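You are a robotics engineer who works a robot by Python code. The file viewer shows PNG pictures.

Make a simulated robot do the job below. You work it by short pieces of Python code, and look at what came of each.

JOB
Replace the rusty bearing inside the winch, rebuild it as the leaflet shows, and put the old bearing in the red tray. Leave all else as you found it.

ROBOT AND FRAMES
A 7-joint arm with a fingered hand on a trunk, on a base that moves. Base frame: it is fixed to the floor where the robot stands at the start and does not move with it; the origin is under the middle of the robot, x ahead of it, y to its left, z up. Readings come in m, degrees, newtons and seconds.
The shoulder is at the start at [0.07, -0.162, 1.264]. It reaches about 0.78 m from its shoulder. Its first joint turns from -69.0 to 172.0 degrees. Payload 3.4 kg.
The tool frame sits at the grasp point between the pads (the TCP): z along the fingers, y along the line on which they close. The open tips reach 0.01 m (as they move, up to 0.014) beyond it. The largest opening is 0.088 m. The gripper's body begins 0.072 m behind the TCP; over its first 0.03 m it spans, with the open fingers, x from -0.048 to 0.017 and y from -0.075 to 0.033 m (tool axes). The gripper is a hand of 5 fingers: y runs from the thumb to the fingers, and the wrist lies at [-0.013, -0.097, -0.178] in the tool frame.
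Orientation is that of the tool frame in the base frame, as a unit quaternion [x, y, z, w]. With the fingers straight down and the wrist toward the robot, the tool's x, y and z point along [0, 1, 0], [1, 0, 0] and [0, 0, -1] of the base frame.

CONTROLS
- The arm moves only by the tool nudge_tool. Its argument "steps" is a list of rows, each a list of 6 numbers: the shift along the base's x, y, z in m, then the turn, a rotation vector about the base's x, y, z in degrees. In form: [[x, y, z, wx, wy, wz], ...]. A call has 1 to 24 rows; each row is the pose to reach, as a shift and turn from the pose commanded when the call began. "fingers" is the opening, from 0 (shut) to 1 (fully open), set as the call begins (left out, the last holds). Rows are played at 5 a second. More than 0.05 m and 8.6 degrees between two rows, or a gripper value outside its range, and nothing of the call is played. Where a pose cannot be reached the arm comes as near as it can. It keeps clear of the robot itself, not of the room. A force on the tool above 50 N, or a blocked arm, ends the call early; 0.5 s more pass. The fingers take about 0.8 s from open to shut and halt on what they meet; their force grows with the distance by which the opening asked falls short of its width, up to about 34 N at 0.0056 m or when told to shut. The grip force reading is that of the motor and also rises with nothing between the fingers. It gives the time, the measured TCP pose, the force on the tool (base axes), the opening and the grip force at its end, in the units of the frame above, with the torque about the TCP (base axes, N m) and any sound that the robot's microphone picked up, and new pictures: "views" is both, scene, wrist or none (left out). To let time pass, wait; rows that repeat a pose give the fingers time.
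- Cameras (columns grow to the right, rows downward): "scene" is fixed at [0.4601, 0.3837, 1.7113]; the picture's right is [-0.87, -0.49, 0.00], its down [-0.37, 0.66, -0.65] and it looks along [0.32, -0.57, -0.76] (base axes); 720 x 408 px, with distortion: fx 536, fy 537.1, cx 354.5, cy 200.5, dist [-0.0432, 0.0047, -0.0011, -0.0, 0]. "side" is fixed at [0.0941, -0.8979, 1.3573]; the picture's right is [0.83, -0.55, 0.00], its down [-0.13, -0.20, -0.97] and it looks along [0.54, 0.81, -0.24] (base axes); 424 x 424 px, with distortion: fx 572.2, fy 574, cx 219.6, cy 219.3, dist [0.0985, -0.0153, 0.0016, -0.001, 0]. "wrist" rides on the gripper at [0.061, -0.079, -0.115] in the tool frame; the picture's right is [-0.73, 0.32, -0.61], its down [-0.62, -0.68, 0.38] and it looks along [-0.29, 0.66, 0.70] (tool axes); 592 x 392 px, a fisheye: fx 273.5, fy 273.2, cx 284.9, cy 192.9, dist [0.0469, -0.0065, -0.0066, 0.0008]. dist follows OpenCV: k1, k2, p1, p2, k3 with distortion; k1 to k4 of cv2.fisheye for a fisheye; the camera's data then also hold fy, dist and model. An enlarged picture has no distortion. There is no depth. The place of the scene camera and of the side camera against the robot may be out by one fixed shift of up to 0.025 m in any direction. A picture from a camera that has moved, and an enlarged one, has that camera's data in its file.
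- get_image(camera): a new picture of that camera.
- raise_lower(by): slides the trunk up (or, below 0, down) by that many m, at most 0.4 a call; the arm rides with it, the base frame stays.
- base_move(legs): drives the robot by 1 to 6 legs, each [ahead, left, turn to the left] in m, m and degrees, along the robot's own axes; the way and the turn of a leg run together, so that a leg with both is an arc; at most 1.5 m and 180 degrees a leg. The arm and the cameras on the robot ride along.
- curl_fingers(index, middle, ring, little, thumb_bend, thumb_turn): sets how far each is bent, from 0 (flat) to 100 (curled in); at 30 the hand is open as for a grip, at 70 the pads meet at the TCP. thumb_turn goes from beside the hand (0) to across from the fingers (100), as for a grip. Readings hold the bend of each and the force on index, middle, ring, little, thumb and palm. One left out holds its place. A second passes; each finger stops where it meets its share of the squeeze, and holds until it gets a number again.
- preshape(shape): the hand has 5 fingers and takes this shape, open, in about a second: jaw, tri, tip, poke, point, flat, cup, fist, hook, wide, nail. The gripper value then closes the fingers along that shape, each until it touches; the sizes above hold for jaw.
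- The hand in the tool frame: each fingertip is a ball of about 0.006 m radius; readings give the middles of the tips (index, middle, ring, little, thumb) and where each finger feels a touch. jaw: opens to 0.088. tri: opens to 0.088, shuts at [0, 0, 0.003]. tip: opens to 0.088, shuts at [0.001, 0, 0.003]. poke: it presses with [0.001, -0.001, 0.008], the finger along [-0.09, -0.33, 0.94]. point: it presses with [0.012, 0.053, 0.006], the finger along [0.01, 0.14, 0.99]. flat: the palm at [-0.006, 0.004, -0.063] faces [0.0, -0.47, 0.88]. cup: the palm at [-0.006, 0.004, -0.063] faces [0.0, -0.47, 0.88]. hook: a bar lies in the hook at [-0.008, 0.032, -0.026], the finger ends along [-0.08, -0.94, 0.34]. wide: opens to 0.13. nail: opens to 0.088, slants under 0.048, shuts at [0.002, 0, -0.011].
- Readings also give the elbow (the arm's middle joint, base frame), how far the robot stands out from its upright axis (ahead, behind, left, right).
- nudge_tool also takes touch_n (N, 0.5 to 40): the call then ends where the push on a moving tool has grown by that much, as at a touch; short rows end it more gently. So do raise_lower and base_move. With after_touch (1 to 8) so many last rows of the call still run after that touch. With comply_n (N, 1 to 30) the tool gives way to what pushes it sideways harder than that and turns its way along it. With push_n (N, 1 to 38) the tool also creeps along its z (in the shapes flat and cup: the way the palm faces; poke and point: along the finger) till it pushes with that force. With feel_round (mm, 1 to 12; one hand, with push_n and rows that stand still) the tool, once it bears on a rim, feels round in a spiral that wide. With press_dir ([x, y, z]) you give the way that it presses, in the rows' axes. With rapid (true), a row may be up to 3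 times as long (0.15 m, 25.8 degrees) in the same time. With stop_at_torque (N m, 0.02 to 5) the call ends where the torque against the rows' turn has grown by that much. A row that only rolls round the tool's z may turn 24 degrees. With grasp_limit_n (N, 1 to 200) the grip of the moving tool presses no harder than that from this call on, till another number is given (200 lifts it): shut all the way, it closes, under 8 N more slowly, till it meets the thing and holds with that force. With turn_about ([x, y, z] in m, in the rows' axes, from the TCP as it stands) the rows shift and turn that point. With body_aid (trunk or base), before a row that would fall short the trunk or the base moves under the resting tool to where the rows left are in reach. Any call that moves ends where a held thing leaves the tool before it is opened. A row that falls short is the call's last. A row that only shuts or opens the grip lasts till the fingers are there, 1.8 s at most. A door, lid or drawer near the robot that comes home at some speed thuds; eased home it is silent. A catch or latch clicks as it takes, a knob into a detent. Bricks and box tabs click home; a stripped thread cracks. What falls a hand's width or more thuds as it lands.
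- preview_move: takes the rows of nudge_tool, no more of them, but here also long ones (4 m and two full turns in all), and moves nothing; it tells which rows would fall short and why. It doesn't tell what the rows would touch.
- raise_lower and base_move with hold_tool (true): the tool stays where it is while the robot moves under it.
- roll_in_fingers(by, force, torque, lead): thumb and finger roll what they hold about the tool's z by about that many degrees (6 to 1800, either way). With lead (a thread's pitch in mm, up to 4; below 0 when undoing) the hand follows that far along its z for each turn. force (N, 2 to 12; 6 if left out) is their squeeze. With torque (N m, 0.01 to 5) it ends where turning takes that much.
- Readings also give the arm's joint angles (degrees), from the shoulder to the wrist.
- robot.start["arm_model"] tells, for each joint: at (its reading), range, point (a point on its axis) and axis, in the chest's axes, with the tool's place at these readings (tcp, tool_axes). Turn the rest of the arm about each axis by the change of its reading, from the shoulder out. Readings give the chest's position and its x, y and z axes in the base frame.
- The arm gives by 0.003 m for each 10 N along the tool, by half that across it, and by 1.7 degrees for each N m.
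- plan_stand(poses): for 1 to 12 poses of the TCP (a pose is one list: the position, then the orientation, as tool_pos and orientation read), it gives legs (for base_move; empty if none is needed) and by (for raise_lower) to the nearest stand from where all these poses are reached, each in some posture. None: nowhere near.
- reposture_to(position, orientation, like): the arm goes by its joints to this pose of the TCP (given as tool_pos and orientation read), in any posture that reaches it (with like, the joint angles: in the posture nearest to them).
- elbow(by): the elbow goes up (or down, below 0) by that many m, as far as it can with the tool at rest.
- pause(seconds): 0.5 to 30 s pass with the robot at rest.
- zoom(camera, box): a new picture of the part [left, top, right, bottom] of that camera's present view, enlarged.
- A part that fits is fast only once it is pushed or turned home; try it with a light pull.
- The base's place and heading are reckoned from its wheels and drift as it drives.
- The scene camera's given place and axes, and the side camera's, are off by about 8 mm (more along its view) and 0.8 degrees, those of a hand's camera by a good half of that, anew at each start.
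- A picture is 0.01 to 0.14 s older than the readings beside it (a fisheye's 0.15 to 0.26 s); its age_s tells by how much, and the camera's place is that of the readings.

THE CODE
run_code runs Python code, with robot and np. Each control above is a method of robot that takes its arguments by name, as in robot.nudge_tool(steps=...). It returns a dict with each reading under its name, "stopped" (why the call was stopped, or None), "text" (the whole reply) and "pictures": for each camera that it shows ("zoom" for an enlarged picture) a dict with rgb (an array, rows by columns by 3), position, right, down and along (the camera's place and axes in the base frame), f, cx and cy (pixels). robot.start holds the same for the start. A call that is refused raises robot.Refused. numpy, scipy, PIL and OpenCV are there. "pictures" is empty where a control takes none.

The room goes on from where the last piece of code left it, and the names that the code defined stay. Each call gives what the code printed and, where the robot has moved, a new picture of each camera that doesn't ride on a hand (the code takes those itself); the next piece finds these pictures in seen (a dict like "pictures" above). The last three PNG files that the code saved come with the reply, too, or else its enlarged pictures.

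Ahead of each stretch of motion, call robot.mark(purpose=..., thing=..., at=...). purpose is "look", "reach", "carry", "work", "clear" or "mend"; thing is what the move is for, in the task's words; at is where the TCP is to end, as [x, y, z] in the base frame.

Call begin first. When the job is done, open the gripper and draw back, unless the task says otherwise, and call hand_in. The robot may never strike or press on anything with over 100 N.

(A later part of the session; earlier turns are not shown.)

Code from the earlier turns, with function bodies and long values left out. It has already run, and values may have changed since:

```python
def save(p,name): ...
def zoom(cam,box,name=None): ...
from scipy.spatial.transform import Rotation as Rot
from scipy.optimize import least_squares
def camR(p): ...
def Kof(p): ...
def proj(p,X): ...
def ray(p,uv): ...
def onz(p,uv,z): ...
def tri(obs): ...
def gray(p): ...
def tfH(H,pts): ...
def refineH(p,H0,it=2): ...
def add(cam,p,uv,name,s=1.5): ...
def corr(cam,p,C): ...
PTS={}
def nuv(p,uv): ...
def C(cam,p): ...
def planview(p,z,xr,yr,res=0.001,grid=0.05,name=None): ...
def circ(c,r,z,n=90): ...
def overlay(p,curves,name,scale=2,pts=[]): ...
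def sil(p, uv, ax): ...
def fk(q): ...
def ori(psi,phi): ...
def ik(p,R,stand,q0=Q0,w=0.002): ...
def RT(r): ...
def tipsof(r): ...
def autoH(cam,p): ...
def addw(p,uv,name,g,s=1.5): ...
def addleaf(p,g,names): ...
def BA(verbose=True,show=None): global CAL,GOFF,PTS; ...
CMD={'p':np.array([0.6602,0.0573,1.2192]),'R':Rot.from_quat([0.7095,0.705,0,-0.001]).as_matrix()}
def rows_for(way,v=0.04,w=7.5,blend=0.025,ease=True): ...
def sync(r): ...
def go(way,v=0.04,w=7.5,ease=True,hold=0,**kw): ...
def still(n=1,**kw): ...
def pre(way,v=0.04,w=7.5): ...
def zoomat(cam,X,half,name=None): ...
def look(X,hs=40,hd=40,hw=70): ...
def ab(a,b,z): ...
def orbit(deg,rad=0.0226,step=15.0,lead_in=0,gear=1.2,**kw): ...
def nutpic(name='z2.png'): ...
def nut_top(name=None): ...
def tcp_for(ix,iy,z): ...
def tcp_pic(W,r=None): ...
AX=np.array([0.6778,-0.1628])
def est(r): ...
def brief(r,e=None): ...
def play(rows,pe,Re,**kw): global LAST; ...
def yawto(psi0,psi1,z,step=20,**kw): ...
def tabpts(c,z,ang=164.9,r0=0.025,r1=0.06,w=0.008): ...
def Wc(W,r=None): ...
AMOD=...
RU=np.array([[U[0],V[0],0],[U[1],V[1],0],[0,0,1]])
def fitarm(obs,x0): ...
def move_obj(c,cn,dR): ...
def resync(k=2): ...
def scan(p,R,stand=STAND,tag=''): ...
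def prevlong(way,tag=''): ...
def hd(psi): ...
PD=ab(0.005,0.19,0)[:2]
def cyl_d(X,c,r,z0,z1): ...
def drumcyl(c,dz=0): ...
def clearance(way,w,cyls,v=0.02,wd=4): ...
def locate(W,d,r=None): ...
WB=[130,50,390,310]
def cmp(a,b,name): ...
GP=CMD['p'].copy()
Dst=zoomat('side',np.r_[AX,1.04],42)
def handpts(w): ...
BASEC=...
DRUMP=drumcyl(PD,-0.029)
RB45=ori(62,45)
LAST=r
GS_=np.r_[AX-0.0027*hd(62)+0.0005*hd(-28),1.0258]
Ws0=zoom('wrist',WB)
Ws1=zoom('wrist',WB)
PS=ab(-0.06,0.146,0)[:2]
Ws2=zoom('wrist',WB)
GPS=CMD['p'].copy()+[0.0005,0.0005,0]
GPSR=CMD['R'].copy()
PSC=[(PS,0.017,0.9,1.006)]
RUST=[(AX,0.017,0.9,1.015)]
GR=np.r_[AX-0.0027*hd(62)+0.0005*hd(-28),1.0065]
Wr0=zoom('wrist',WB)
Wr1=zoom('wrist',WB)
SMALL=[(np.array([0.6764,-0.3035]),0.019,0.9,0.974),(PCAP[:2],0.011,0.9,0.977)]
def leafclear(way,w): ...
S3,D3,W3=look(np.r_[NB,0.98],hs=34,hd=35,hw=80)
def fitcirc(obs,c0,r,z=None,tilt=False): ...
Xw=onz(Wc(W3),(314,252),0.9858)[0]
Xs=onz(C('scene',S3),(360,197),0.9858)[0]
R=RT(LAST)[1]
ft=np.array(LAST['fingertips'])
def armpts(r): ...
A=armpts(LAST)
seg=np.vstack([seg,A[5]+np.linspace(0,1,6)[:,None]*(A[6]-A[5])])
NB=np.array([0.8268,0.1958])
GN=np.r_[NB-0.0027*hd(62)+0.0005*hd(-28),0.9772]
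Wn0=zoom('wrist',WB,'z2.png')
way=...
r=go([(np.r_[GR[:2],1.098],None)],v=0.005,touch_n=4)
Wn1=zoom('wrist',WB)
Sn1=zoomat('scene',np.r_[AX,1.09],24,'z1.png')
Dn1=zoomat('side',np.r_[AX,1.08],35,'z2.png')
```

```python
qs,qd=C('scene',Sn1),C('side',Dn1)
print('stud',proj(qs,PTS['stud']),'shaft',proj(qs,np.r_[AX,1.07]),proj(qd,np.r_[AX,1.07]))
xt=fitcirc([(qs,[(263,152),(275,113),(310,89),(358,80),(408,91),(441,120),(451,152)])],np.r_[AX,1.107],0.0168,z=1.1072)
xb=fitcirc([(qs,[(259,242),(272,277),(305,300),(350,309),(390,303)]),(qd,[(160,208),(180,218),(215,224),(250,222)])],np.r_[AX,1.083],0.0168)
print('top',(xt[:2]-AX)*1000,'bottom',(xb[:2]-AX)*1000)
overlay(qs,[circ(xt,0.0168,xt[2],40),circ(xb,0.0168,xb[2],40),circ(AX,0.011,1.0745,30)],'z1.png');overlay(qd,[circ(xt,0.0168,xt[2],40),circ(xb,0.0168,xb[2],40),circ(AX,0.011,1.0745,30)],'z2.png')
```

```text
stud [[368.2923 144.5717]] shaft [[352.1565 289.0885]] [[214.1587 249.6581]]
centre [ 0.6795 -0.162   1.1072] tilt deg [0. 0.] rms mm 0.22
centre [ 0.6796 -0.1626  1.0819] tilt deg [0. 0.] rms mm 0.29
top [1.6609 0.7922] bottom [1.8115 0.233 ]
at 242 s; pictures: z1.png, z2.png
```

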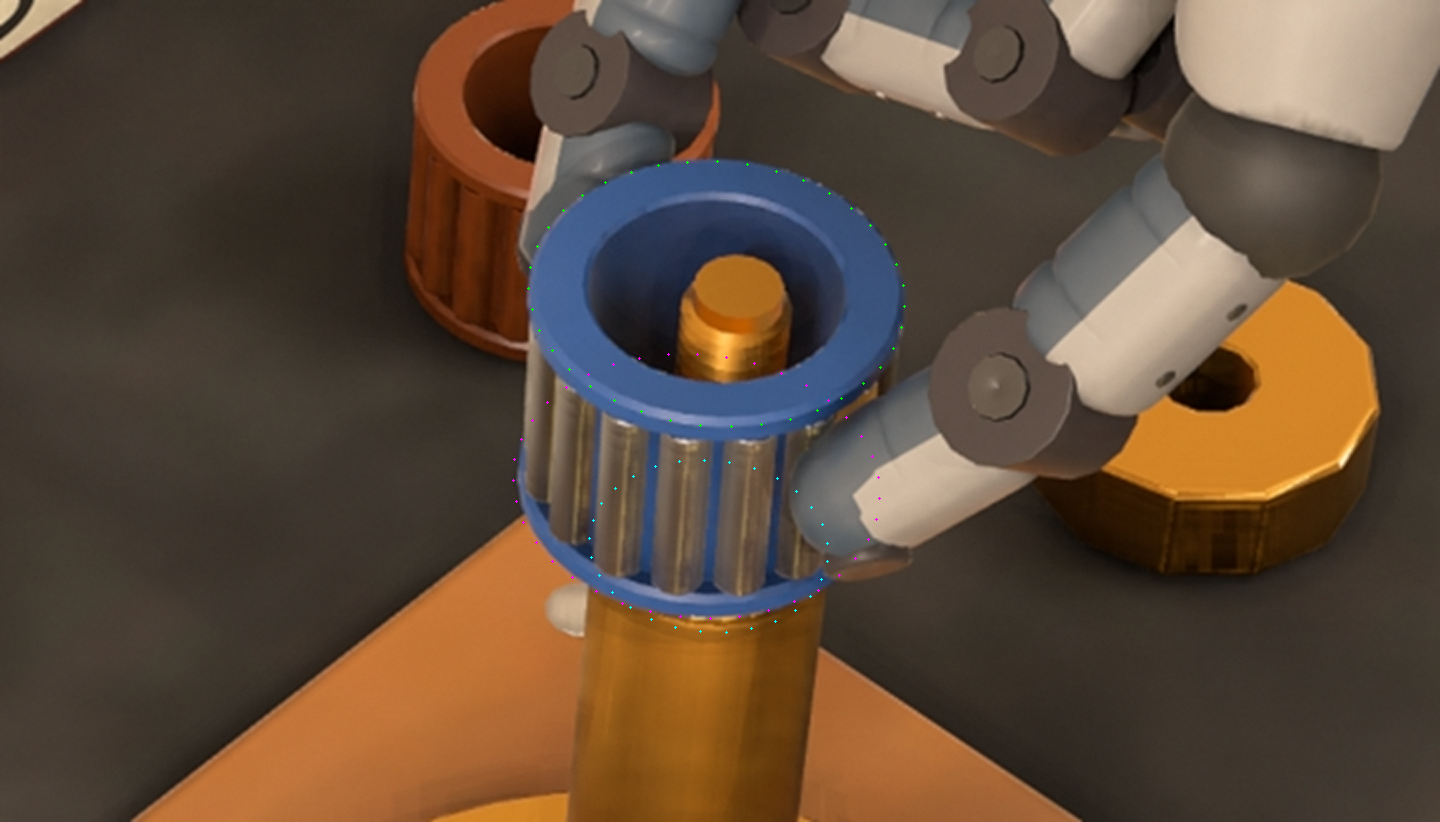

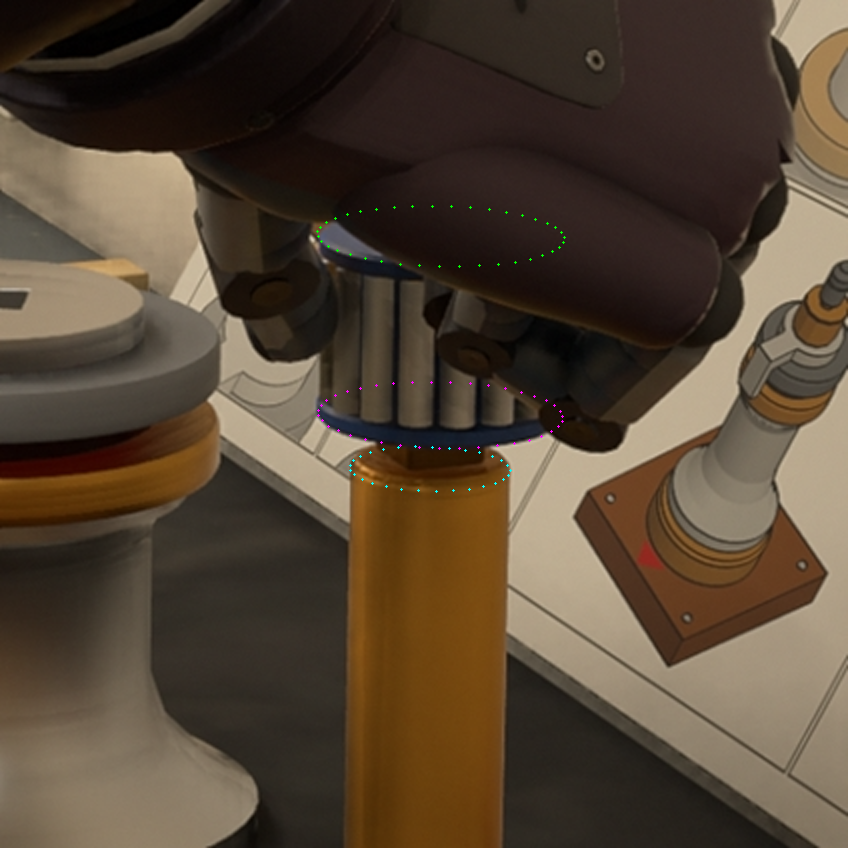

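```python
g=CMD['p'][:2]-[0.0017,0.0003]
r=go([(np.r_[g,1.096],None),(np.r_[g,1.086],None)],v=0.003,ease=False,touch_n=3.5)
if not r['stopped']: r=go([(np.r_[g,1.012],None)],v=0.0055,touch_n=4)
if not r['stopped']: r=go([(np.r_[g,1.001],None)],v=0.002,ease=False,touch_n=3.5)
Wn2=zoom('wrist',WB);zoomat('scene',np.r_[AX,1.02],34,'z1.png');zoomat('side',np.r_[AX,1.02],45,'z2.png');cmp(Wr0,Wn2,'z3.png')
```

```text
t 242.9 | at [ 0.6754 -0.166   1.0856] d [ 0.1 -0.3 -0.4] dR [ 0.   0.3 -0.1] | F [1.9, 0.4, 0.1] T [-0.02, -0.03, 0.01] | w 0.0279 ff [8.6, 0.0, 0.0, 0.0, 7.4, 0.1] | q [ 53  88 -68 126  42 -31 106]
   > touch: [[-0.0009, 0.0162, 0.0038], -, -, -, [0.0008, -0.0161, 0.0034]]
t 246.4 | at [ 0.6759 -0.165   1.0119] d [ 0.7  0.7 -0.1] dR [ 0.1  0.2 -0.2] | F [-0.7, -2.2, 0.1] T [0.01, 0.02, 0.01] | w 0.0277 ff [8.5, 0.0, 0.0, 0.0, 7.9, 0.1] | q [ 43  83 -70 119  20 -25 122]
   > touch: [[0.0007, 0.0159, 0.0033], -, -, -, [-0.0001, -0.0172, 0.0023]]
t 248.0 | at [ 0.6764 -0.1653  1.0063] d [1.2 0.4 0. ] dR [ 0.1  0.2 -0.2] | F [0.3, -0.6, -0.1] T [0.04, -0.04, -0.01] | w 0.0276 ff [8.5, 0.1, 0.0, 0.0, 8.3, 0.1] | q [ 42  83 -70 119  18 -24 123]
   > touch: [[-0.0007, 0.0161, 0.0031], -, -, -, [0.001, -0.0174, 0.0027]]
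   > stopped in row 5: the force on the tool changed by as much as was asked; the commanded pose now lies on the row's line, as far along as the tool got
at 248 s; pictures: scene, side, z1.png, z2.png, z3.png
```

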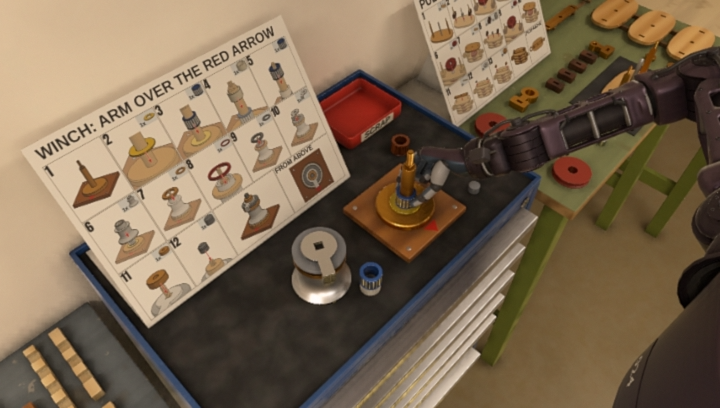

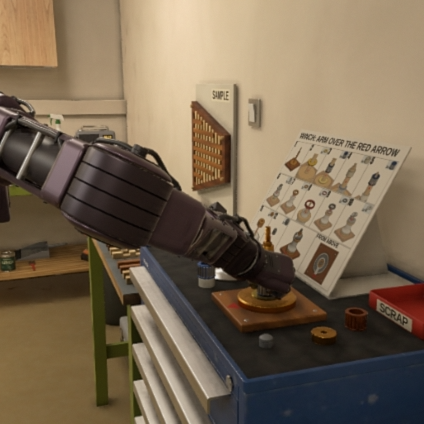

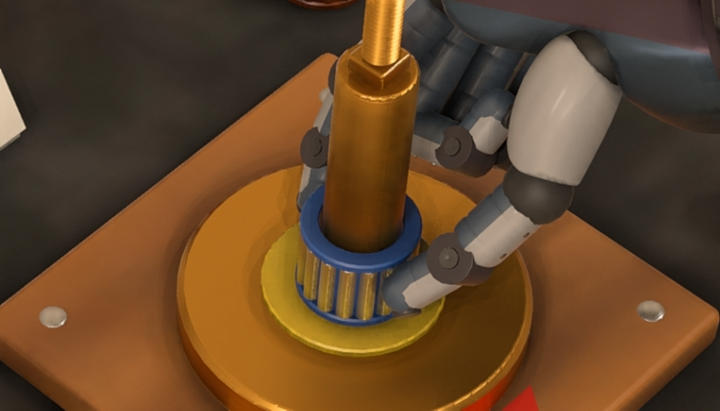

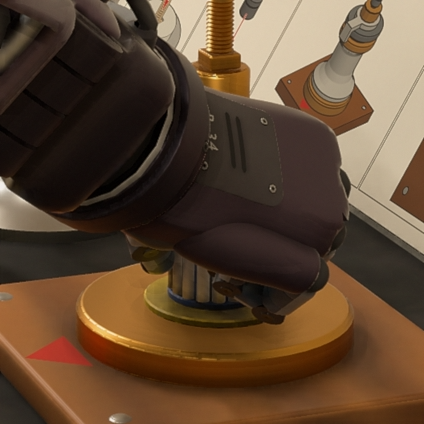

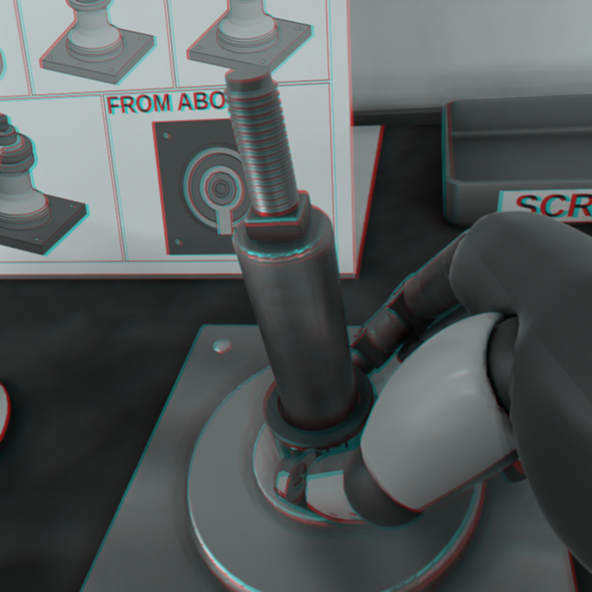

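```python
CMD['p']=CMD['p']+[0.0008,0.0004,0]
robot.mark(purpose='clear',thing='new bearing',at=[*(AX-0.04*hd(62)),1.02])
r=still(fingers=0.58)
GPS2=GPS+[0,0,0.0012]
way=[(np.r_[AX-0.016*hd(62),1.011],None),(np.r_[AX-0.044*hd(62),1.02],None),(ab(-0.066,-0.015,1.03),ori(66,45)),(ab(-0.072,0.05,1.035),GPSR),(GPS2+np.r_[-0.024*hd(70),0.04],None),(GPS2+np.r_[-0.005*hd(70),0.014],None)]
clearance(way,0.051,BASEC+DRUMP+PSC+RUST,v=0.012);pre(way,0.018)
robot.mark(purpose='reach',thing='spacer with the upper bearing',at=GPS2.tolist())
r=go(way,v=0.018)
Wp=zoom('wrist',WB,'z3.png');Sp=zoomat('scene',np.r_[PS,0.985],34,'z1.png');Dp=zoomat('side',np.r_[AX,1.02],45,'z2.png')
```

```text
t 249.5 | at [ 0.6764 -0.1649  1.0059] d [ 0.3  0.4 -0.3] dR [ 0.   0.2 -0.1] | F [0.5, -0.3, 0.5] T [0.0, 0.04, 0.06] | w 0.052 ff [0.0, 0.0, 0.1, 0.0, 0.1, 0.0] | q [ 42  83 -70 119  18 -24 123]
   > mean force: [0.13, -0.06, 0.03]
clearance mm [ 8 12 18 22 22 15 11 11 14 17 17 17 14 16 22 27 30 30 29 27 21 15 11  8  5]
17 rows; every row is in reach
fingertips at the last pose, as now bent (base frame): [[0.687, -0.021, 0.983], [0.643, -0.042, 1.008], [0.636, -0.056, 1.004], [0.63, -0.065, 1.001], [0.628, 0.001, 0.983]]
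t 253.5 | at [ 0.6542 -0.0117  0.9827] d [-1.6  1.2 -2.4] dR [ 0.   0.1 -0.1] | F [-0.3, 0.0, -0.1] T [0.03, -0.01, 0.02] | w 0.052 ff [0.0, 0.0, 0.0, 0.0, 0.0, 0.0] | q [ 40  63 -73 129   7 -47 124]
at 253 s; pictures: scene, side, z3.png, z1.png, z2.png
```

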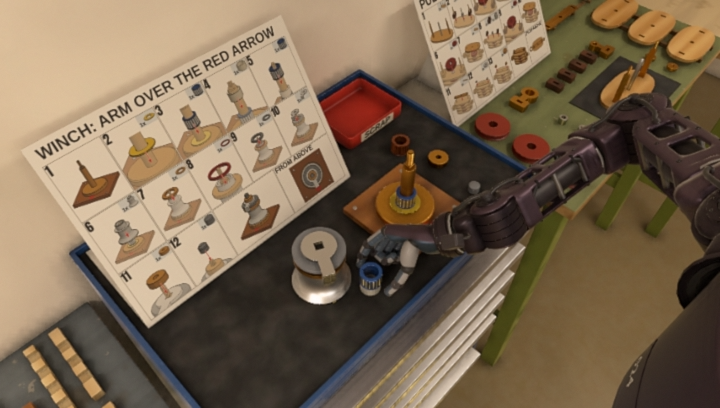

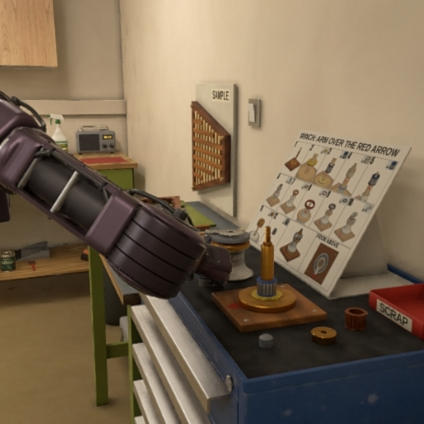

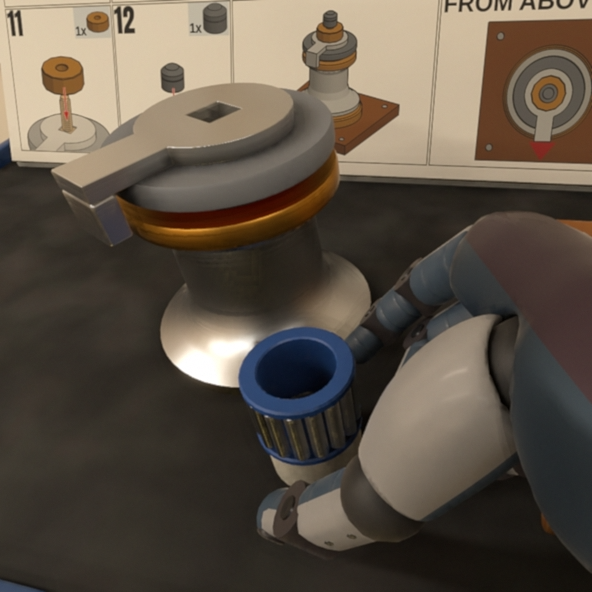

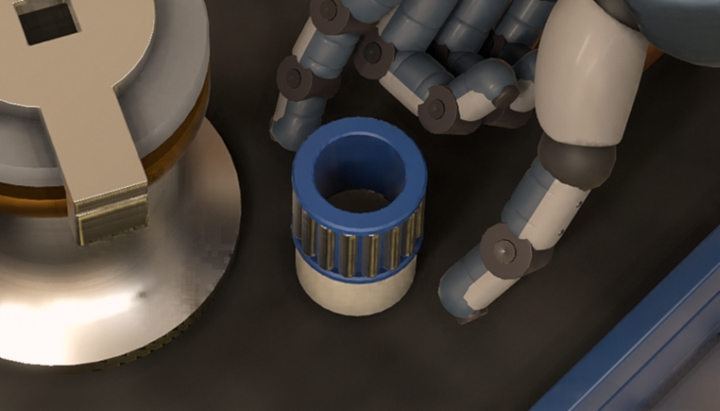

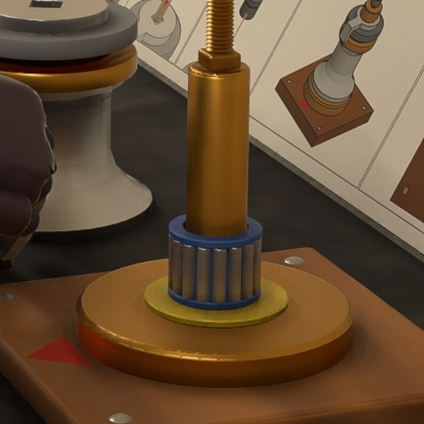

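```python
CMD['p']=CMD['p']+[-0.0008,0.0006,-0.0012]
r=go([(GPS2+np.r_[-0.001*hd(70),0.005],None),(GPS2,None)],v=0.005,touch_n=3)
Wp1=zoom('wrist',WB)
r=still(4,fingers=0.0,grasp_limit_n=9)
Wp2=zoom('wrist',WB);zoomat('scene',np.r_[PS,0.985],34,'z1.png');cmp(Ws2,Wp1,'z2.png');cmp(Ws1,Wp2,'z3.png')
```

```text
t 254.7 | at [ 0.6577 -0.0094  0.9717] d [ 0.3 -1.1  0.6] dR [ 0.1  0.2 -0.2] | F [0.2, 0.1, -0.1] T [0.02, 0.03, 0.04] | w 0.052 ff [0.1, 0.1, 0.0, 0.0, 0.1, 0.1] | q [ 39  61 -73 127   5 -46 124]
t 257.1 | at [ 0.6578 -0.0092  0.9718] d [ 0.3 -0.9  0.7] dR [ 0.   0.1 -0.1] | F [0.0, 0.0, 0.5] T [0.03, -0.01, 0.0] | w 0.0263 ff [7.3, 0.0, 0.0, 0.1, 7.4, 0.0] | q [ 39  61 -73 127   6 -46 124]
   > mean force: [-0.09, -0.02, -0.18]
   > touch: [[0.0008, 0.013, 0.0028], -, -, -, [0.0002, -0.0161, 0.0025]]
at 257 s; pictures: scene, side, z1.png, z2.png, z3.png
```

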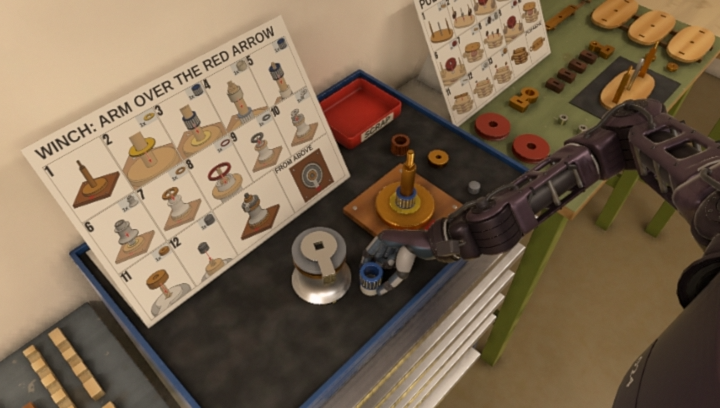

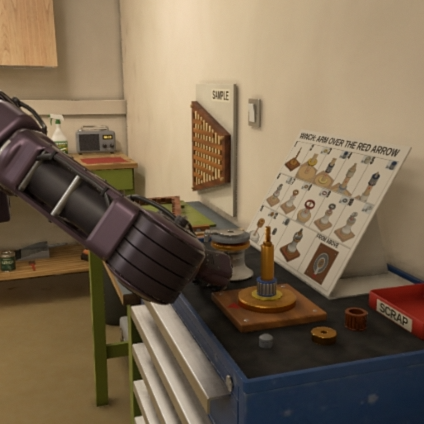

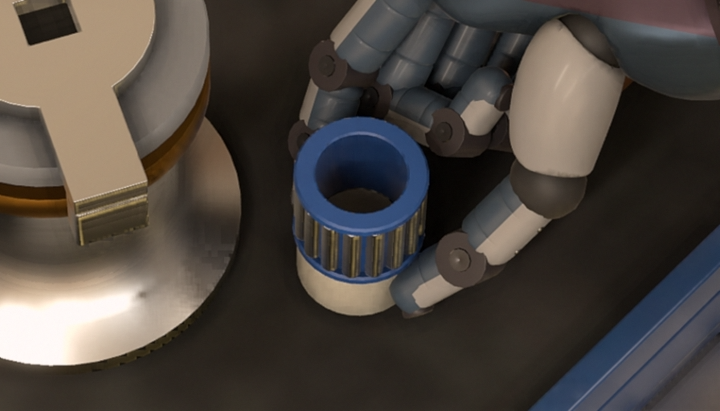

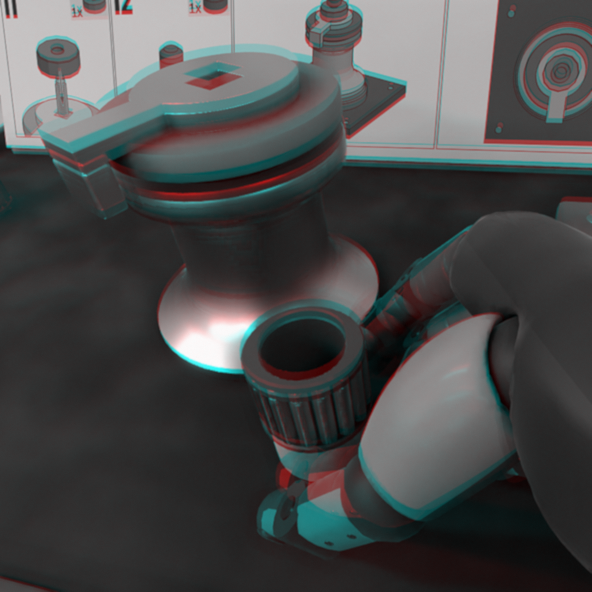

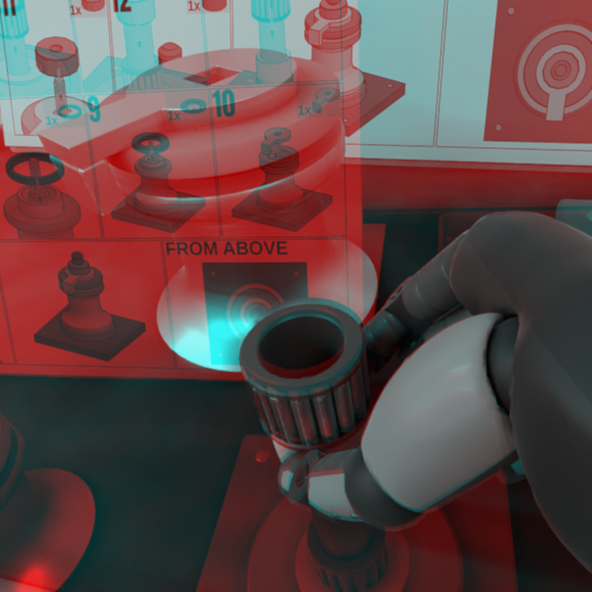

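```python
g=GS_[:2]
way=[(np.r_[GPS2[:2],1.10],None),(np.r_[0.65*GPS2[:2]+0.35*g,1.136],ori(67,45)),(np.r_[0.1*GPS2[:2]+0.9*g,1.138],RB45),(np.r_[g,1.130],None)]
clearance(way,0.03,BASEC+DRUMP+RUST,v=0.015);pre(way,0.016)
robot.mark(purpose='carry',thing='spacer with the upper bearing',at=[*g,1.027])
r=go(way,v=0.016)
r=go([(np.r_[g,1.094],None)],v=0.005,touch_n=4)
Wp3=zoom('wrist',WB);Sn1=zoomat('scene',np.r_[AX,1.10],28,'z1.png');Dn1=zoomat('side',np.r_[AX,1.08],35,'z2.png');cmp(Ws1,Wp3,'z3.png')
```

```text
clearance mm [ 1 14 21 17 17 18 25 36 49 58 54 48 43 35 27 24 25 29 24 20 19]
20 rows; every row is in reach
fingertips at the last pose, as now bent (base frame): [[0.695, -0.171, 1.129], [0.658, -0.198, 1.16], [0.649, -0.208, 1.154], [0.644, -0.217, 1.151], [0.662, -0.154, 1.13]]
t 261.6 | at [ 0.6772 -0.1673  1.1303] d [ 0.2 -1.9  0.3] dR [0.2 0.3 0.1] | F [-0.2, 0.4, -0.2] T [0.0, 0.01, 0.02] | w 0.0262 ff [7.3, 0.0, 0.0, 0.0, 7.5, 0.1] | q [ 59  90 -64 126  57 -36  96]
   > touch: [[0.0009, 0.0124, 0.0032], -, -, -, [0.0002, -0.0159, 0.0021]]
t 263.9 | at [ 0.6771 -0.1658  1.0955] d [ 0.1 -0.4  1.5] dR [0.1 0.2 0.1] | F [0.3, 0.0, 0.3] T [-0.01, -0.01, -0.01] | w 0.0248 ff [7.2, 0.0, 0.0, 0.0, 7.2, 0.0] | q [ 54  88 -67 125  46 -32 103]
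   > touch: [[0.0014, 0.0127, 0.0029], -, -, -, [0.0012, -0.0164, 0.0012]]
at 264 s; pictures: scene, side, z1.png, z2.png, z3.png
```

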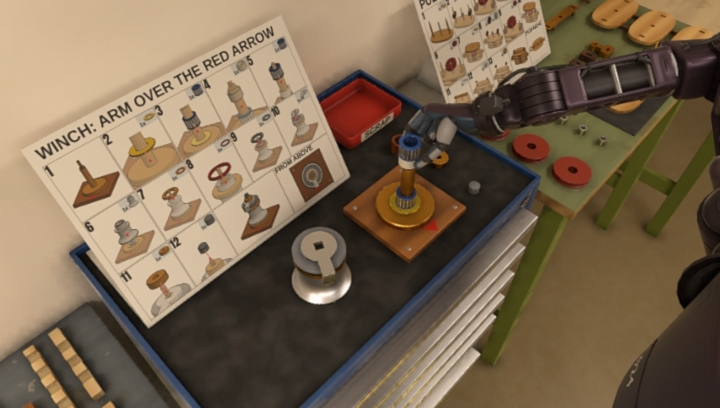

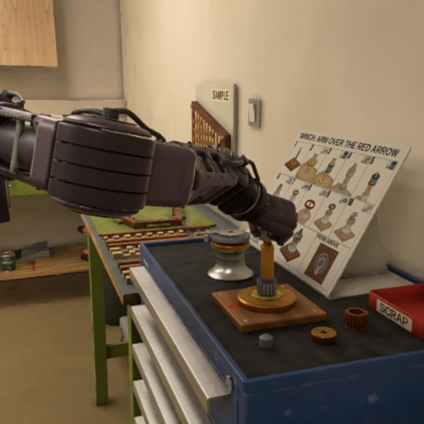

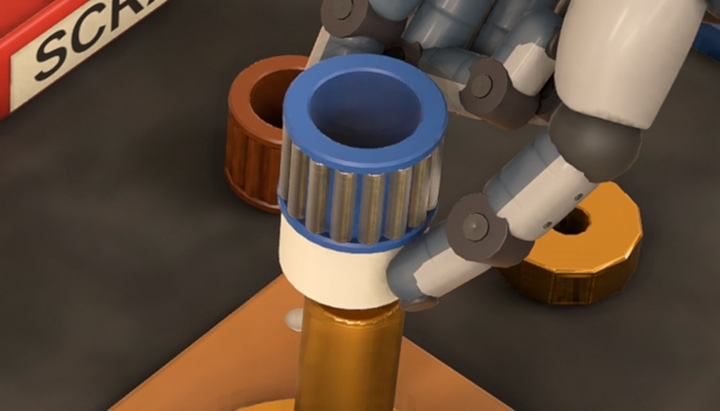

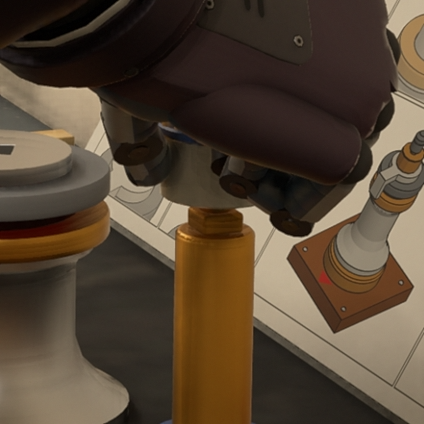

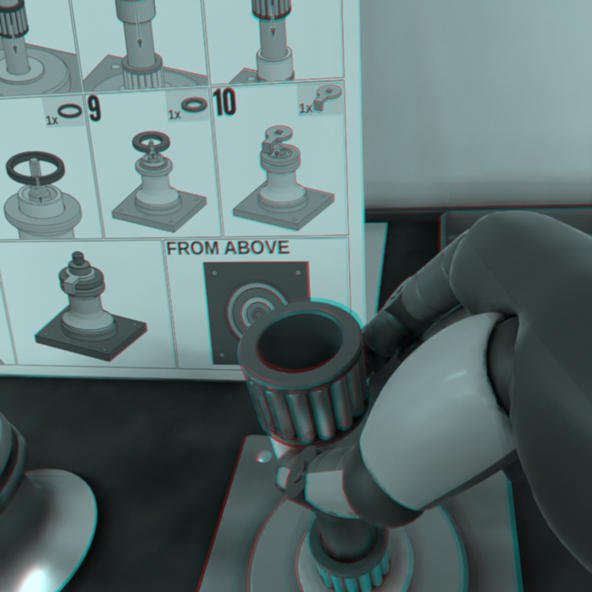

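```python
qs,qd=C('scene',Sn1),C('side',Dn1)
xb=fitcirc([(qs,[(279,256),(290,283),(318,303),(352,309),(385,304)]),(qd,[(162,194),(180,204),(205,208),(235,208)])],np.r_[AX,1.086],0.0156)
xt=fitcirc([(qs,[(283,113),(294,82),(325,61),(365,54),(410,63),(438,88),(447,116)])],np.r_[AX,1.13],0.0168,z=xb[2]+0.044)
print('top',(xt[:2]-AX)*1000,'bottom',(xb[:2]-AX)*1000)
overlay(qs,[circ(xt,0.0168,xt[2],40),circ(xb,0.0156,xb[2],40),circ(AX,0.011,1.0745,30)],'z1.png');overlay(qd,[circ(xt,0.0168,xt[2],40),circ(xb,0.0156,xb[2],40),circ(AX,0.011,1.0745,30)],'z2.png')
```

```text
centre [ 0.6793 -0.1619  1.0857] tilt deg [0. 0.] rms mm 0.16
centre [ 0.6789 -0.1604  1.1297] tilt deg [0. 0.] rms mm 0.24
top [1.0558 2.4001] bottom [1.4587 0.8823]
at 264 s; pictures: z1.png, z2.png
```

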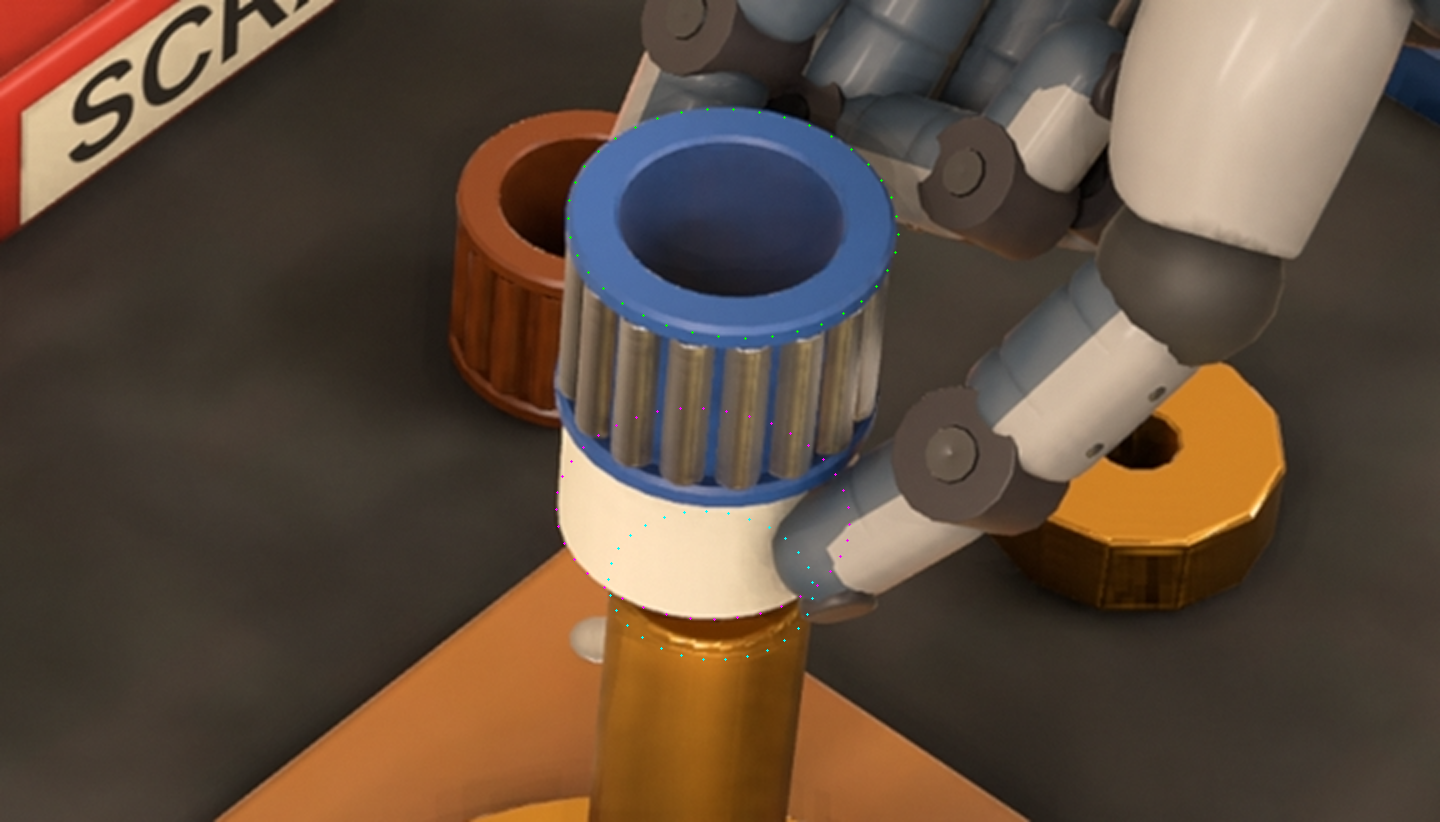

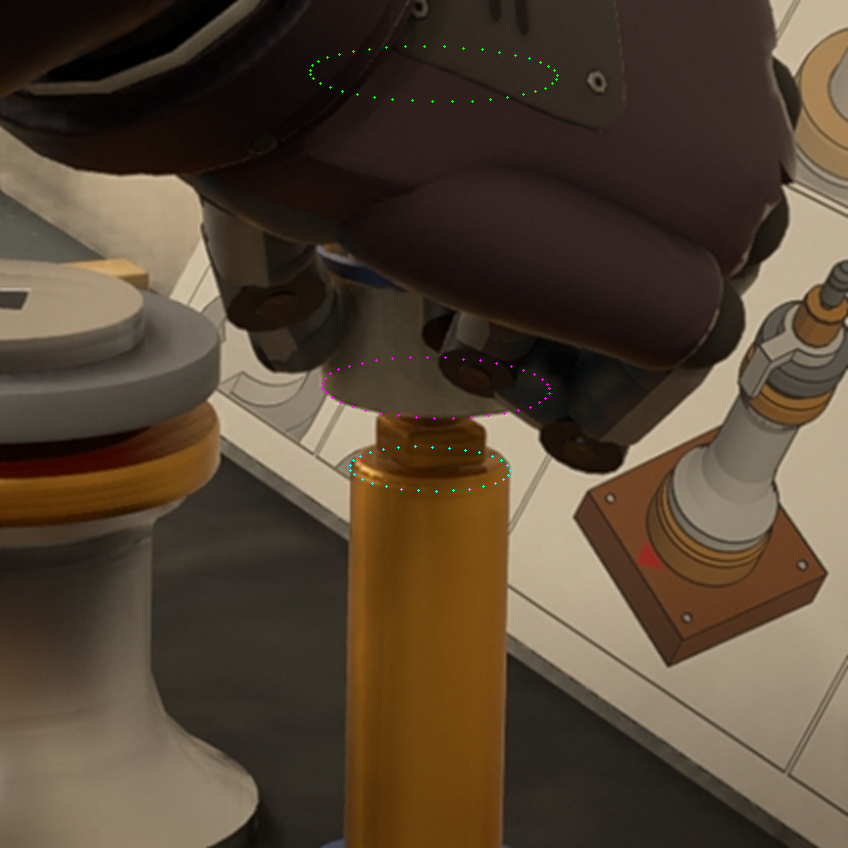

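```python
p1,R1=move_obj(xb[:3],np.r_[AX+[0.0002,0],xb[2]-0.002],Rot.from_euler('x',1.5,degrees=True).as_matrix());g=p1[:2]
r=go([(p1,R1),(np.r_[g,1.078],None)],v=0.003,ease=False,touch_n=3.5)
if not r['stopped']: r=go([(np.r_[g,1.031],None)],v=0.005,touch_n=4)
if not r['stopped']: r=go([(np.r_[g,1.018],None)],v=0.002,ease=False,touch_n=3.5)
Wp4=zoom('wrist',WB);zoomat('scene',np.r_[AX,1.05],34,'z1.png');zoomat('side',np.r_[AX,1.04],45,'z2.png');cmp(Ws0,Wp4,'z3.png')
```

```text
t 265.7 | at [ 0.6768 -0.1664  1.0785] d [1.1 0.1 0.5] dR [-0.1  0.1  0.2] | F [1.0, 0.1, -0.7] T [0.0, -0.04, -0.04] | w 0.0243 ff [7.7, 0.1, 0.2, 0.0, 7.5, 0.0] | q [ 52  88 -68 124  42 -29 107]
   > touch: [[0.0002, 0.0133, 0.0024], -, -, -, [-0.0002, -0.0153, 0.002]]
t 268.3 | at [ 0.6757 -0.1663  1.0332] d [-0.1  0.3  2.2] dR [-0.   0.1  0.1] | F [-0.2, 0.0, -0.7] T [-0.01, -0.01, -0.03] | w 0.0247 ff [7.6, 0.0, 0.0, 0.1, 7.6, 0.1] | q [ 46  85 -71 120  27 -24 117]
   > touch: [[0.0017, 0.0125, 0.0024], -, -, -, [0.0004, -0.0148, 0.0025]]
t 270.0 | at [ 0.6766 -0.1674  1.0261] d [ 0.9 -0.9  0. ] dR [-0.   0.1  0.1] | F [-0.7, -1.0, 2.0] T [-0.03, -0.08, 0.02] | w 0.025 ff [7.9, 0.0, 0.0, 0.0, 7.7, 0.0] | q [ 45  85 -71 120  25 -24 119]
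   > touch: [[0.0008, 0.0134, 0.0038], -, -, -, [0.0012, -0.0155, 0.0016]]
   > stopped in row 6: the force on the tool changed by as much as was asked; the commanded pose now lies on the row's line, as far along as the tool got
at 270 s; pictures: scene, side, z1.png, z2.png, z3.png
```

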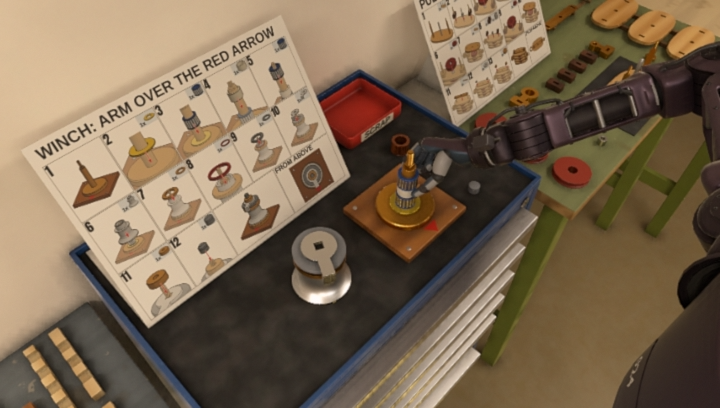

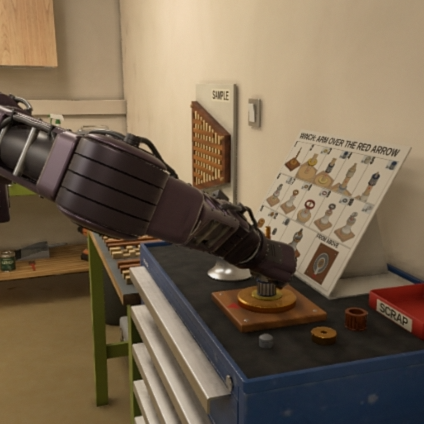

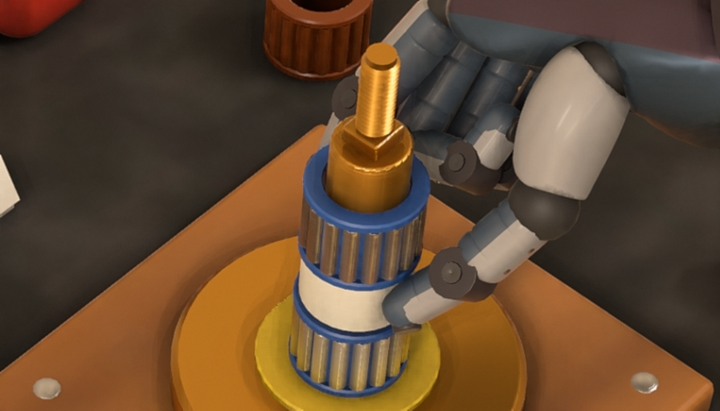

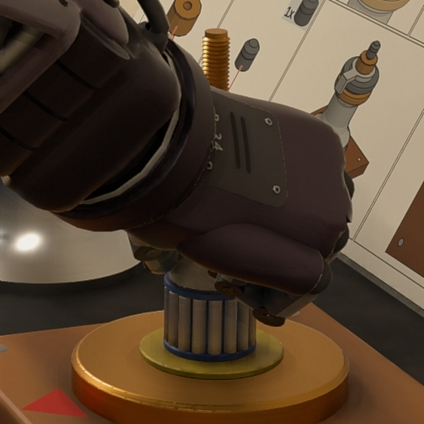

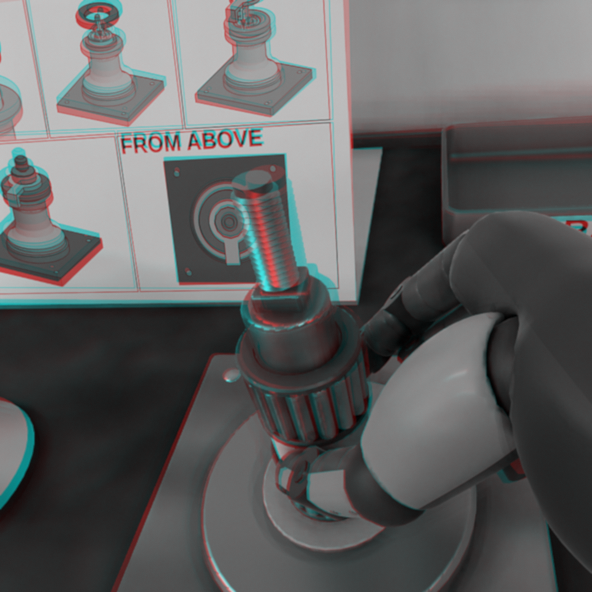

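```python
CMD['p']=CMD['p']+[0.0005,-0.0005,0.0005]
robot.mark(purpose='clear',thing='spacer with the upper bearing',at=[*(AX-0.018*hd(62)),1.135])
r=still(fingers=0.6)
way=[(np.r_[AX-0.016*hd(62),1.034],None),(np.r_[AX-0.02*hd(62),1.07],None),(np.r_[AX-0.018*hd(62),1.135],RB45)]
r=go(way,v=0.022)
robot.mark(purpose='reach',thing='winch drum',at=GP.tolist())
r=robot.preshape(shape='tri');LAST=r;SHAPE='tri'
Sq=zoomat('scene',np.r_[PD,1.02],42,'z1.png');Dq=zoomat('side',np.r_[PD,1.01],38,'z2.png');Dst2=zoomat('side',np.r_[AX,1.04],42)
cmp(Dst,Dst2,'z3.png')
```

```text
t 271.5 | at [ 0.6764 -0.1675  1.0258] d [ 0.2 -0.5 -0.7] dR [-0.   0.1  0.1] | F [-0.6, -0.6, -0.3] T [0.0, 0.01, -0.01] | w 0.051 ff [0.0, 0.0, 0.1, 0.1, 0.0, 0.0] | q [ 45  85 -71 120  25 -23 119]
   > mean force: [0.09, -0.08, 0.7]
t 273.6 | at [ 0.6689 -0.1781  1.1332] d [-0.5  0.6 -1.8] dR [ 0.4  0.4 -0. ] | F [-0.5, 0.3, 0.7] T [-0.01, -0.01, -0.01] | w 0.051 ff [0.0, 0.1, 0.0, 0.1, 0.0, 0.0] | q [ 54  93 -60 126  59 -34  94]
at 275 s; pictures: scene, side, z1.png, z2.png, z3.png
```

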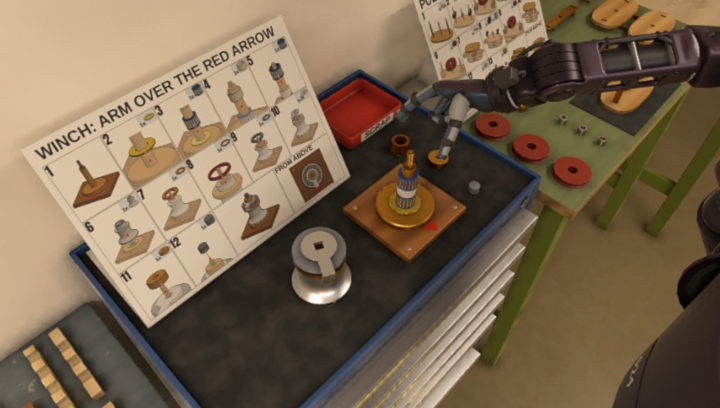

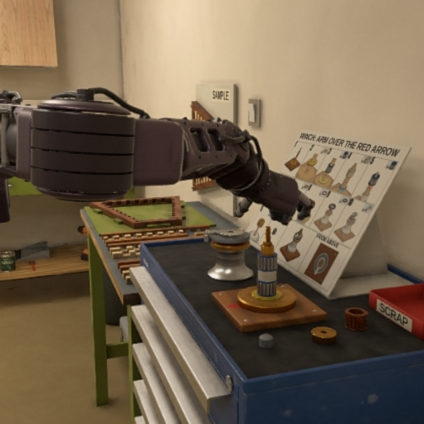

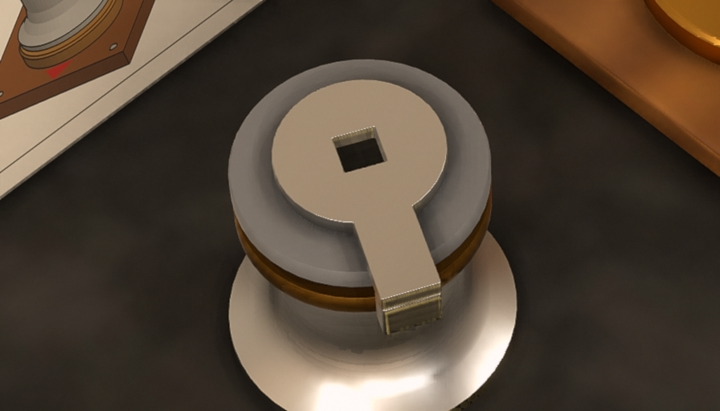

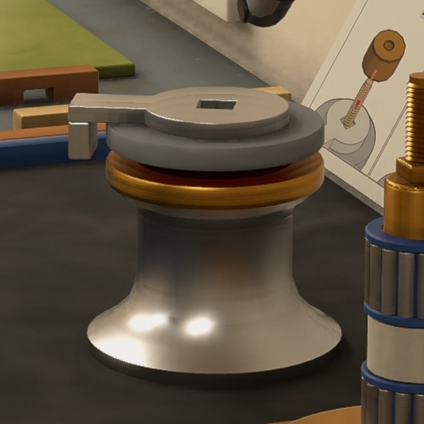

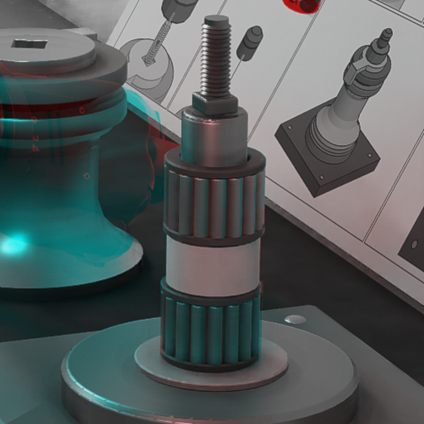

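```python
qs,qd=C('scene',Sq),C('side',Dq)
xa=fitarm([(qs,dict(hFL=(332,137),hFR=(376,126),hNR=(387,161),hNL=(344,173),tL=(381,298),tR=(441,282),nL=(353,222),nR=(414,205))),(qd,dict(hNL=(201,99),hFL=(234,99),hFR=(236,109),hNR=(196,109)))],np.r_[PD,1.051]) if False else None
def fitarm(obs,x0,yaw0=0):
    def f(x):
        R=RU@Rot.from_rotvec(np.radians([x[3],x[4],0])).as_matrix()@Rot.from_euler('z',x[5],degrees=True).as_matrix()
        return np.r_[np.concatenate([proj(p,x[:3]+R@np.r_[np.array(AMOD[n])/1000,0])[0]-uv for p,d in obs for n,uv in d.items()]),x[3:5]*0.3]
    s=least_squares(f,np.r_[x0,0,0,yaw0],x_scale=[.001]*3+[1]*3);print('arm centre(top)',s.x[:3],'off axis mm',np.round((s.x[:2]-AX)*1000,1),'rot about U,V,z',s.x[3:].round(1),'rms',np.sqrt(np.mean(s.fun**2)).round(1));return s.x
xa=fitarm([(qs,dict(hFL=(332,137),hFR=(376,126),hNR=(387,161),hNL=(344,173),tL=(381,298),tR=(441,282),nL=(353,222),nR=(414,205))),(qd,dict(tR=(69,107),tL=(76,94)))],np.r_[PD,1.051],-25)
xg=fitcirc([(qs,[(228,172),(240,122),(285,78),(360,59),(430,76),(475,116),(491,165)])],np.r_[PD,1.045],0.039,z=xa[2]-0.0055-0.0008)
xk=fitcirc([(qs,[(229,315),(240,265),(245,365),(280,400),(517,298),(505,348),(470,390)]),(qd,[(87,335),(342,334)])],np.r_[PD,0.966],0.0465,z=0.966)
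overlay(qd,[circ(xg,0.039,xg[2],50),circ(xa,0.026,xa[2],40),circ(xk,0.0465,xk[2],60)],'z2.png');overlay(qs,[circ(xg,0.039,xg[2],50),circ(xa,0.026,xa[2],40),circ(xk,0.0465,xk[2],60)],'z1.png')
```

```text
arm centre(top) [0.7319 0.0188 1.0493] off axis mm [ 54.1 181.6] rot about U,V,z [  0.9   0.8 -26.9] rms 0.7
centre [0.7324 0.0198 1.043 ] tilt deg [0. 0.] rms mm 0.37
centre [0.7317 0.0189 0.966 ] tilt deg [0. 0.] rms mm 0.52
at 275 s; pictures: z2.png, z1.png
```

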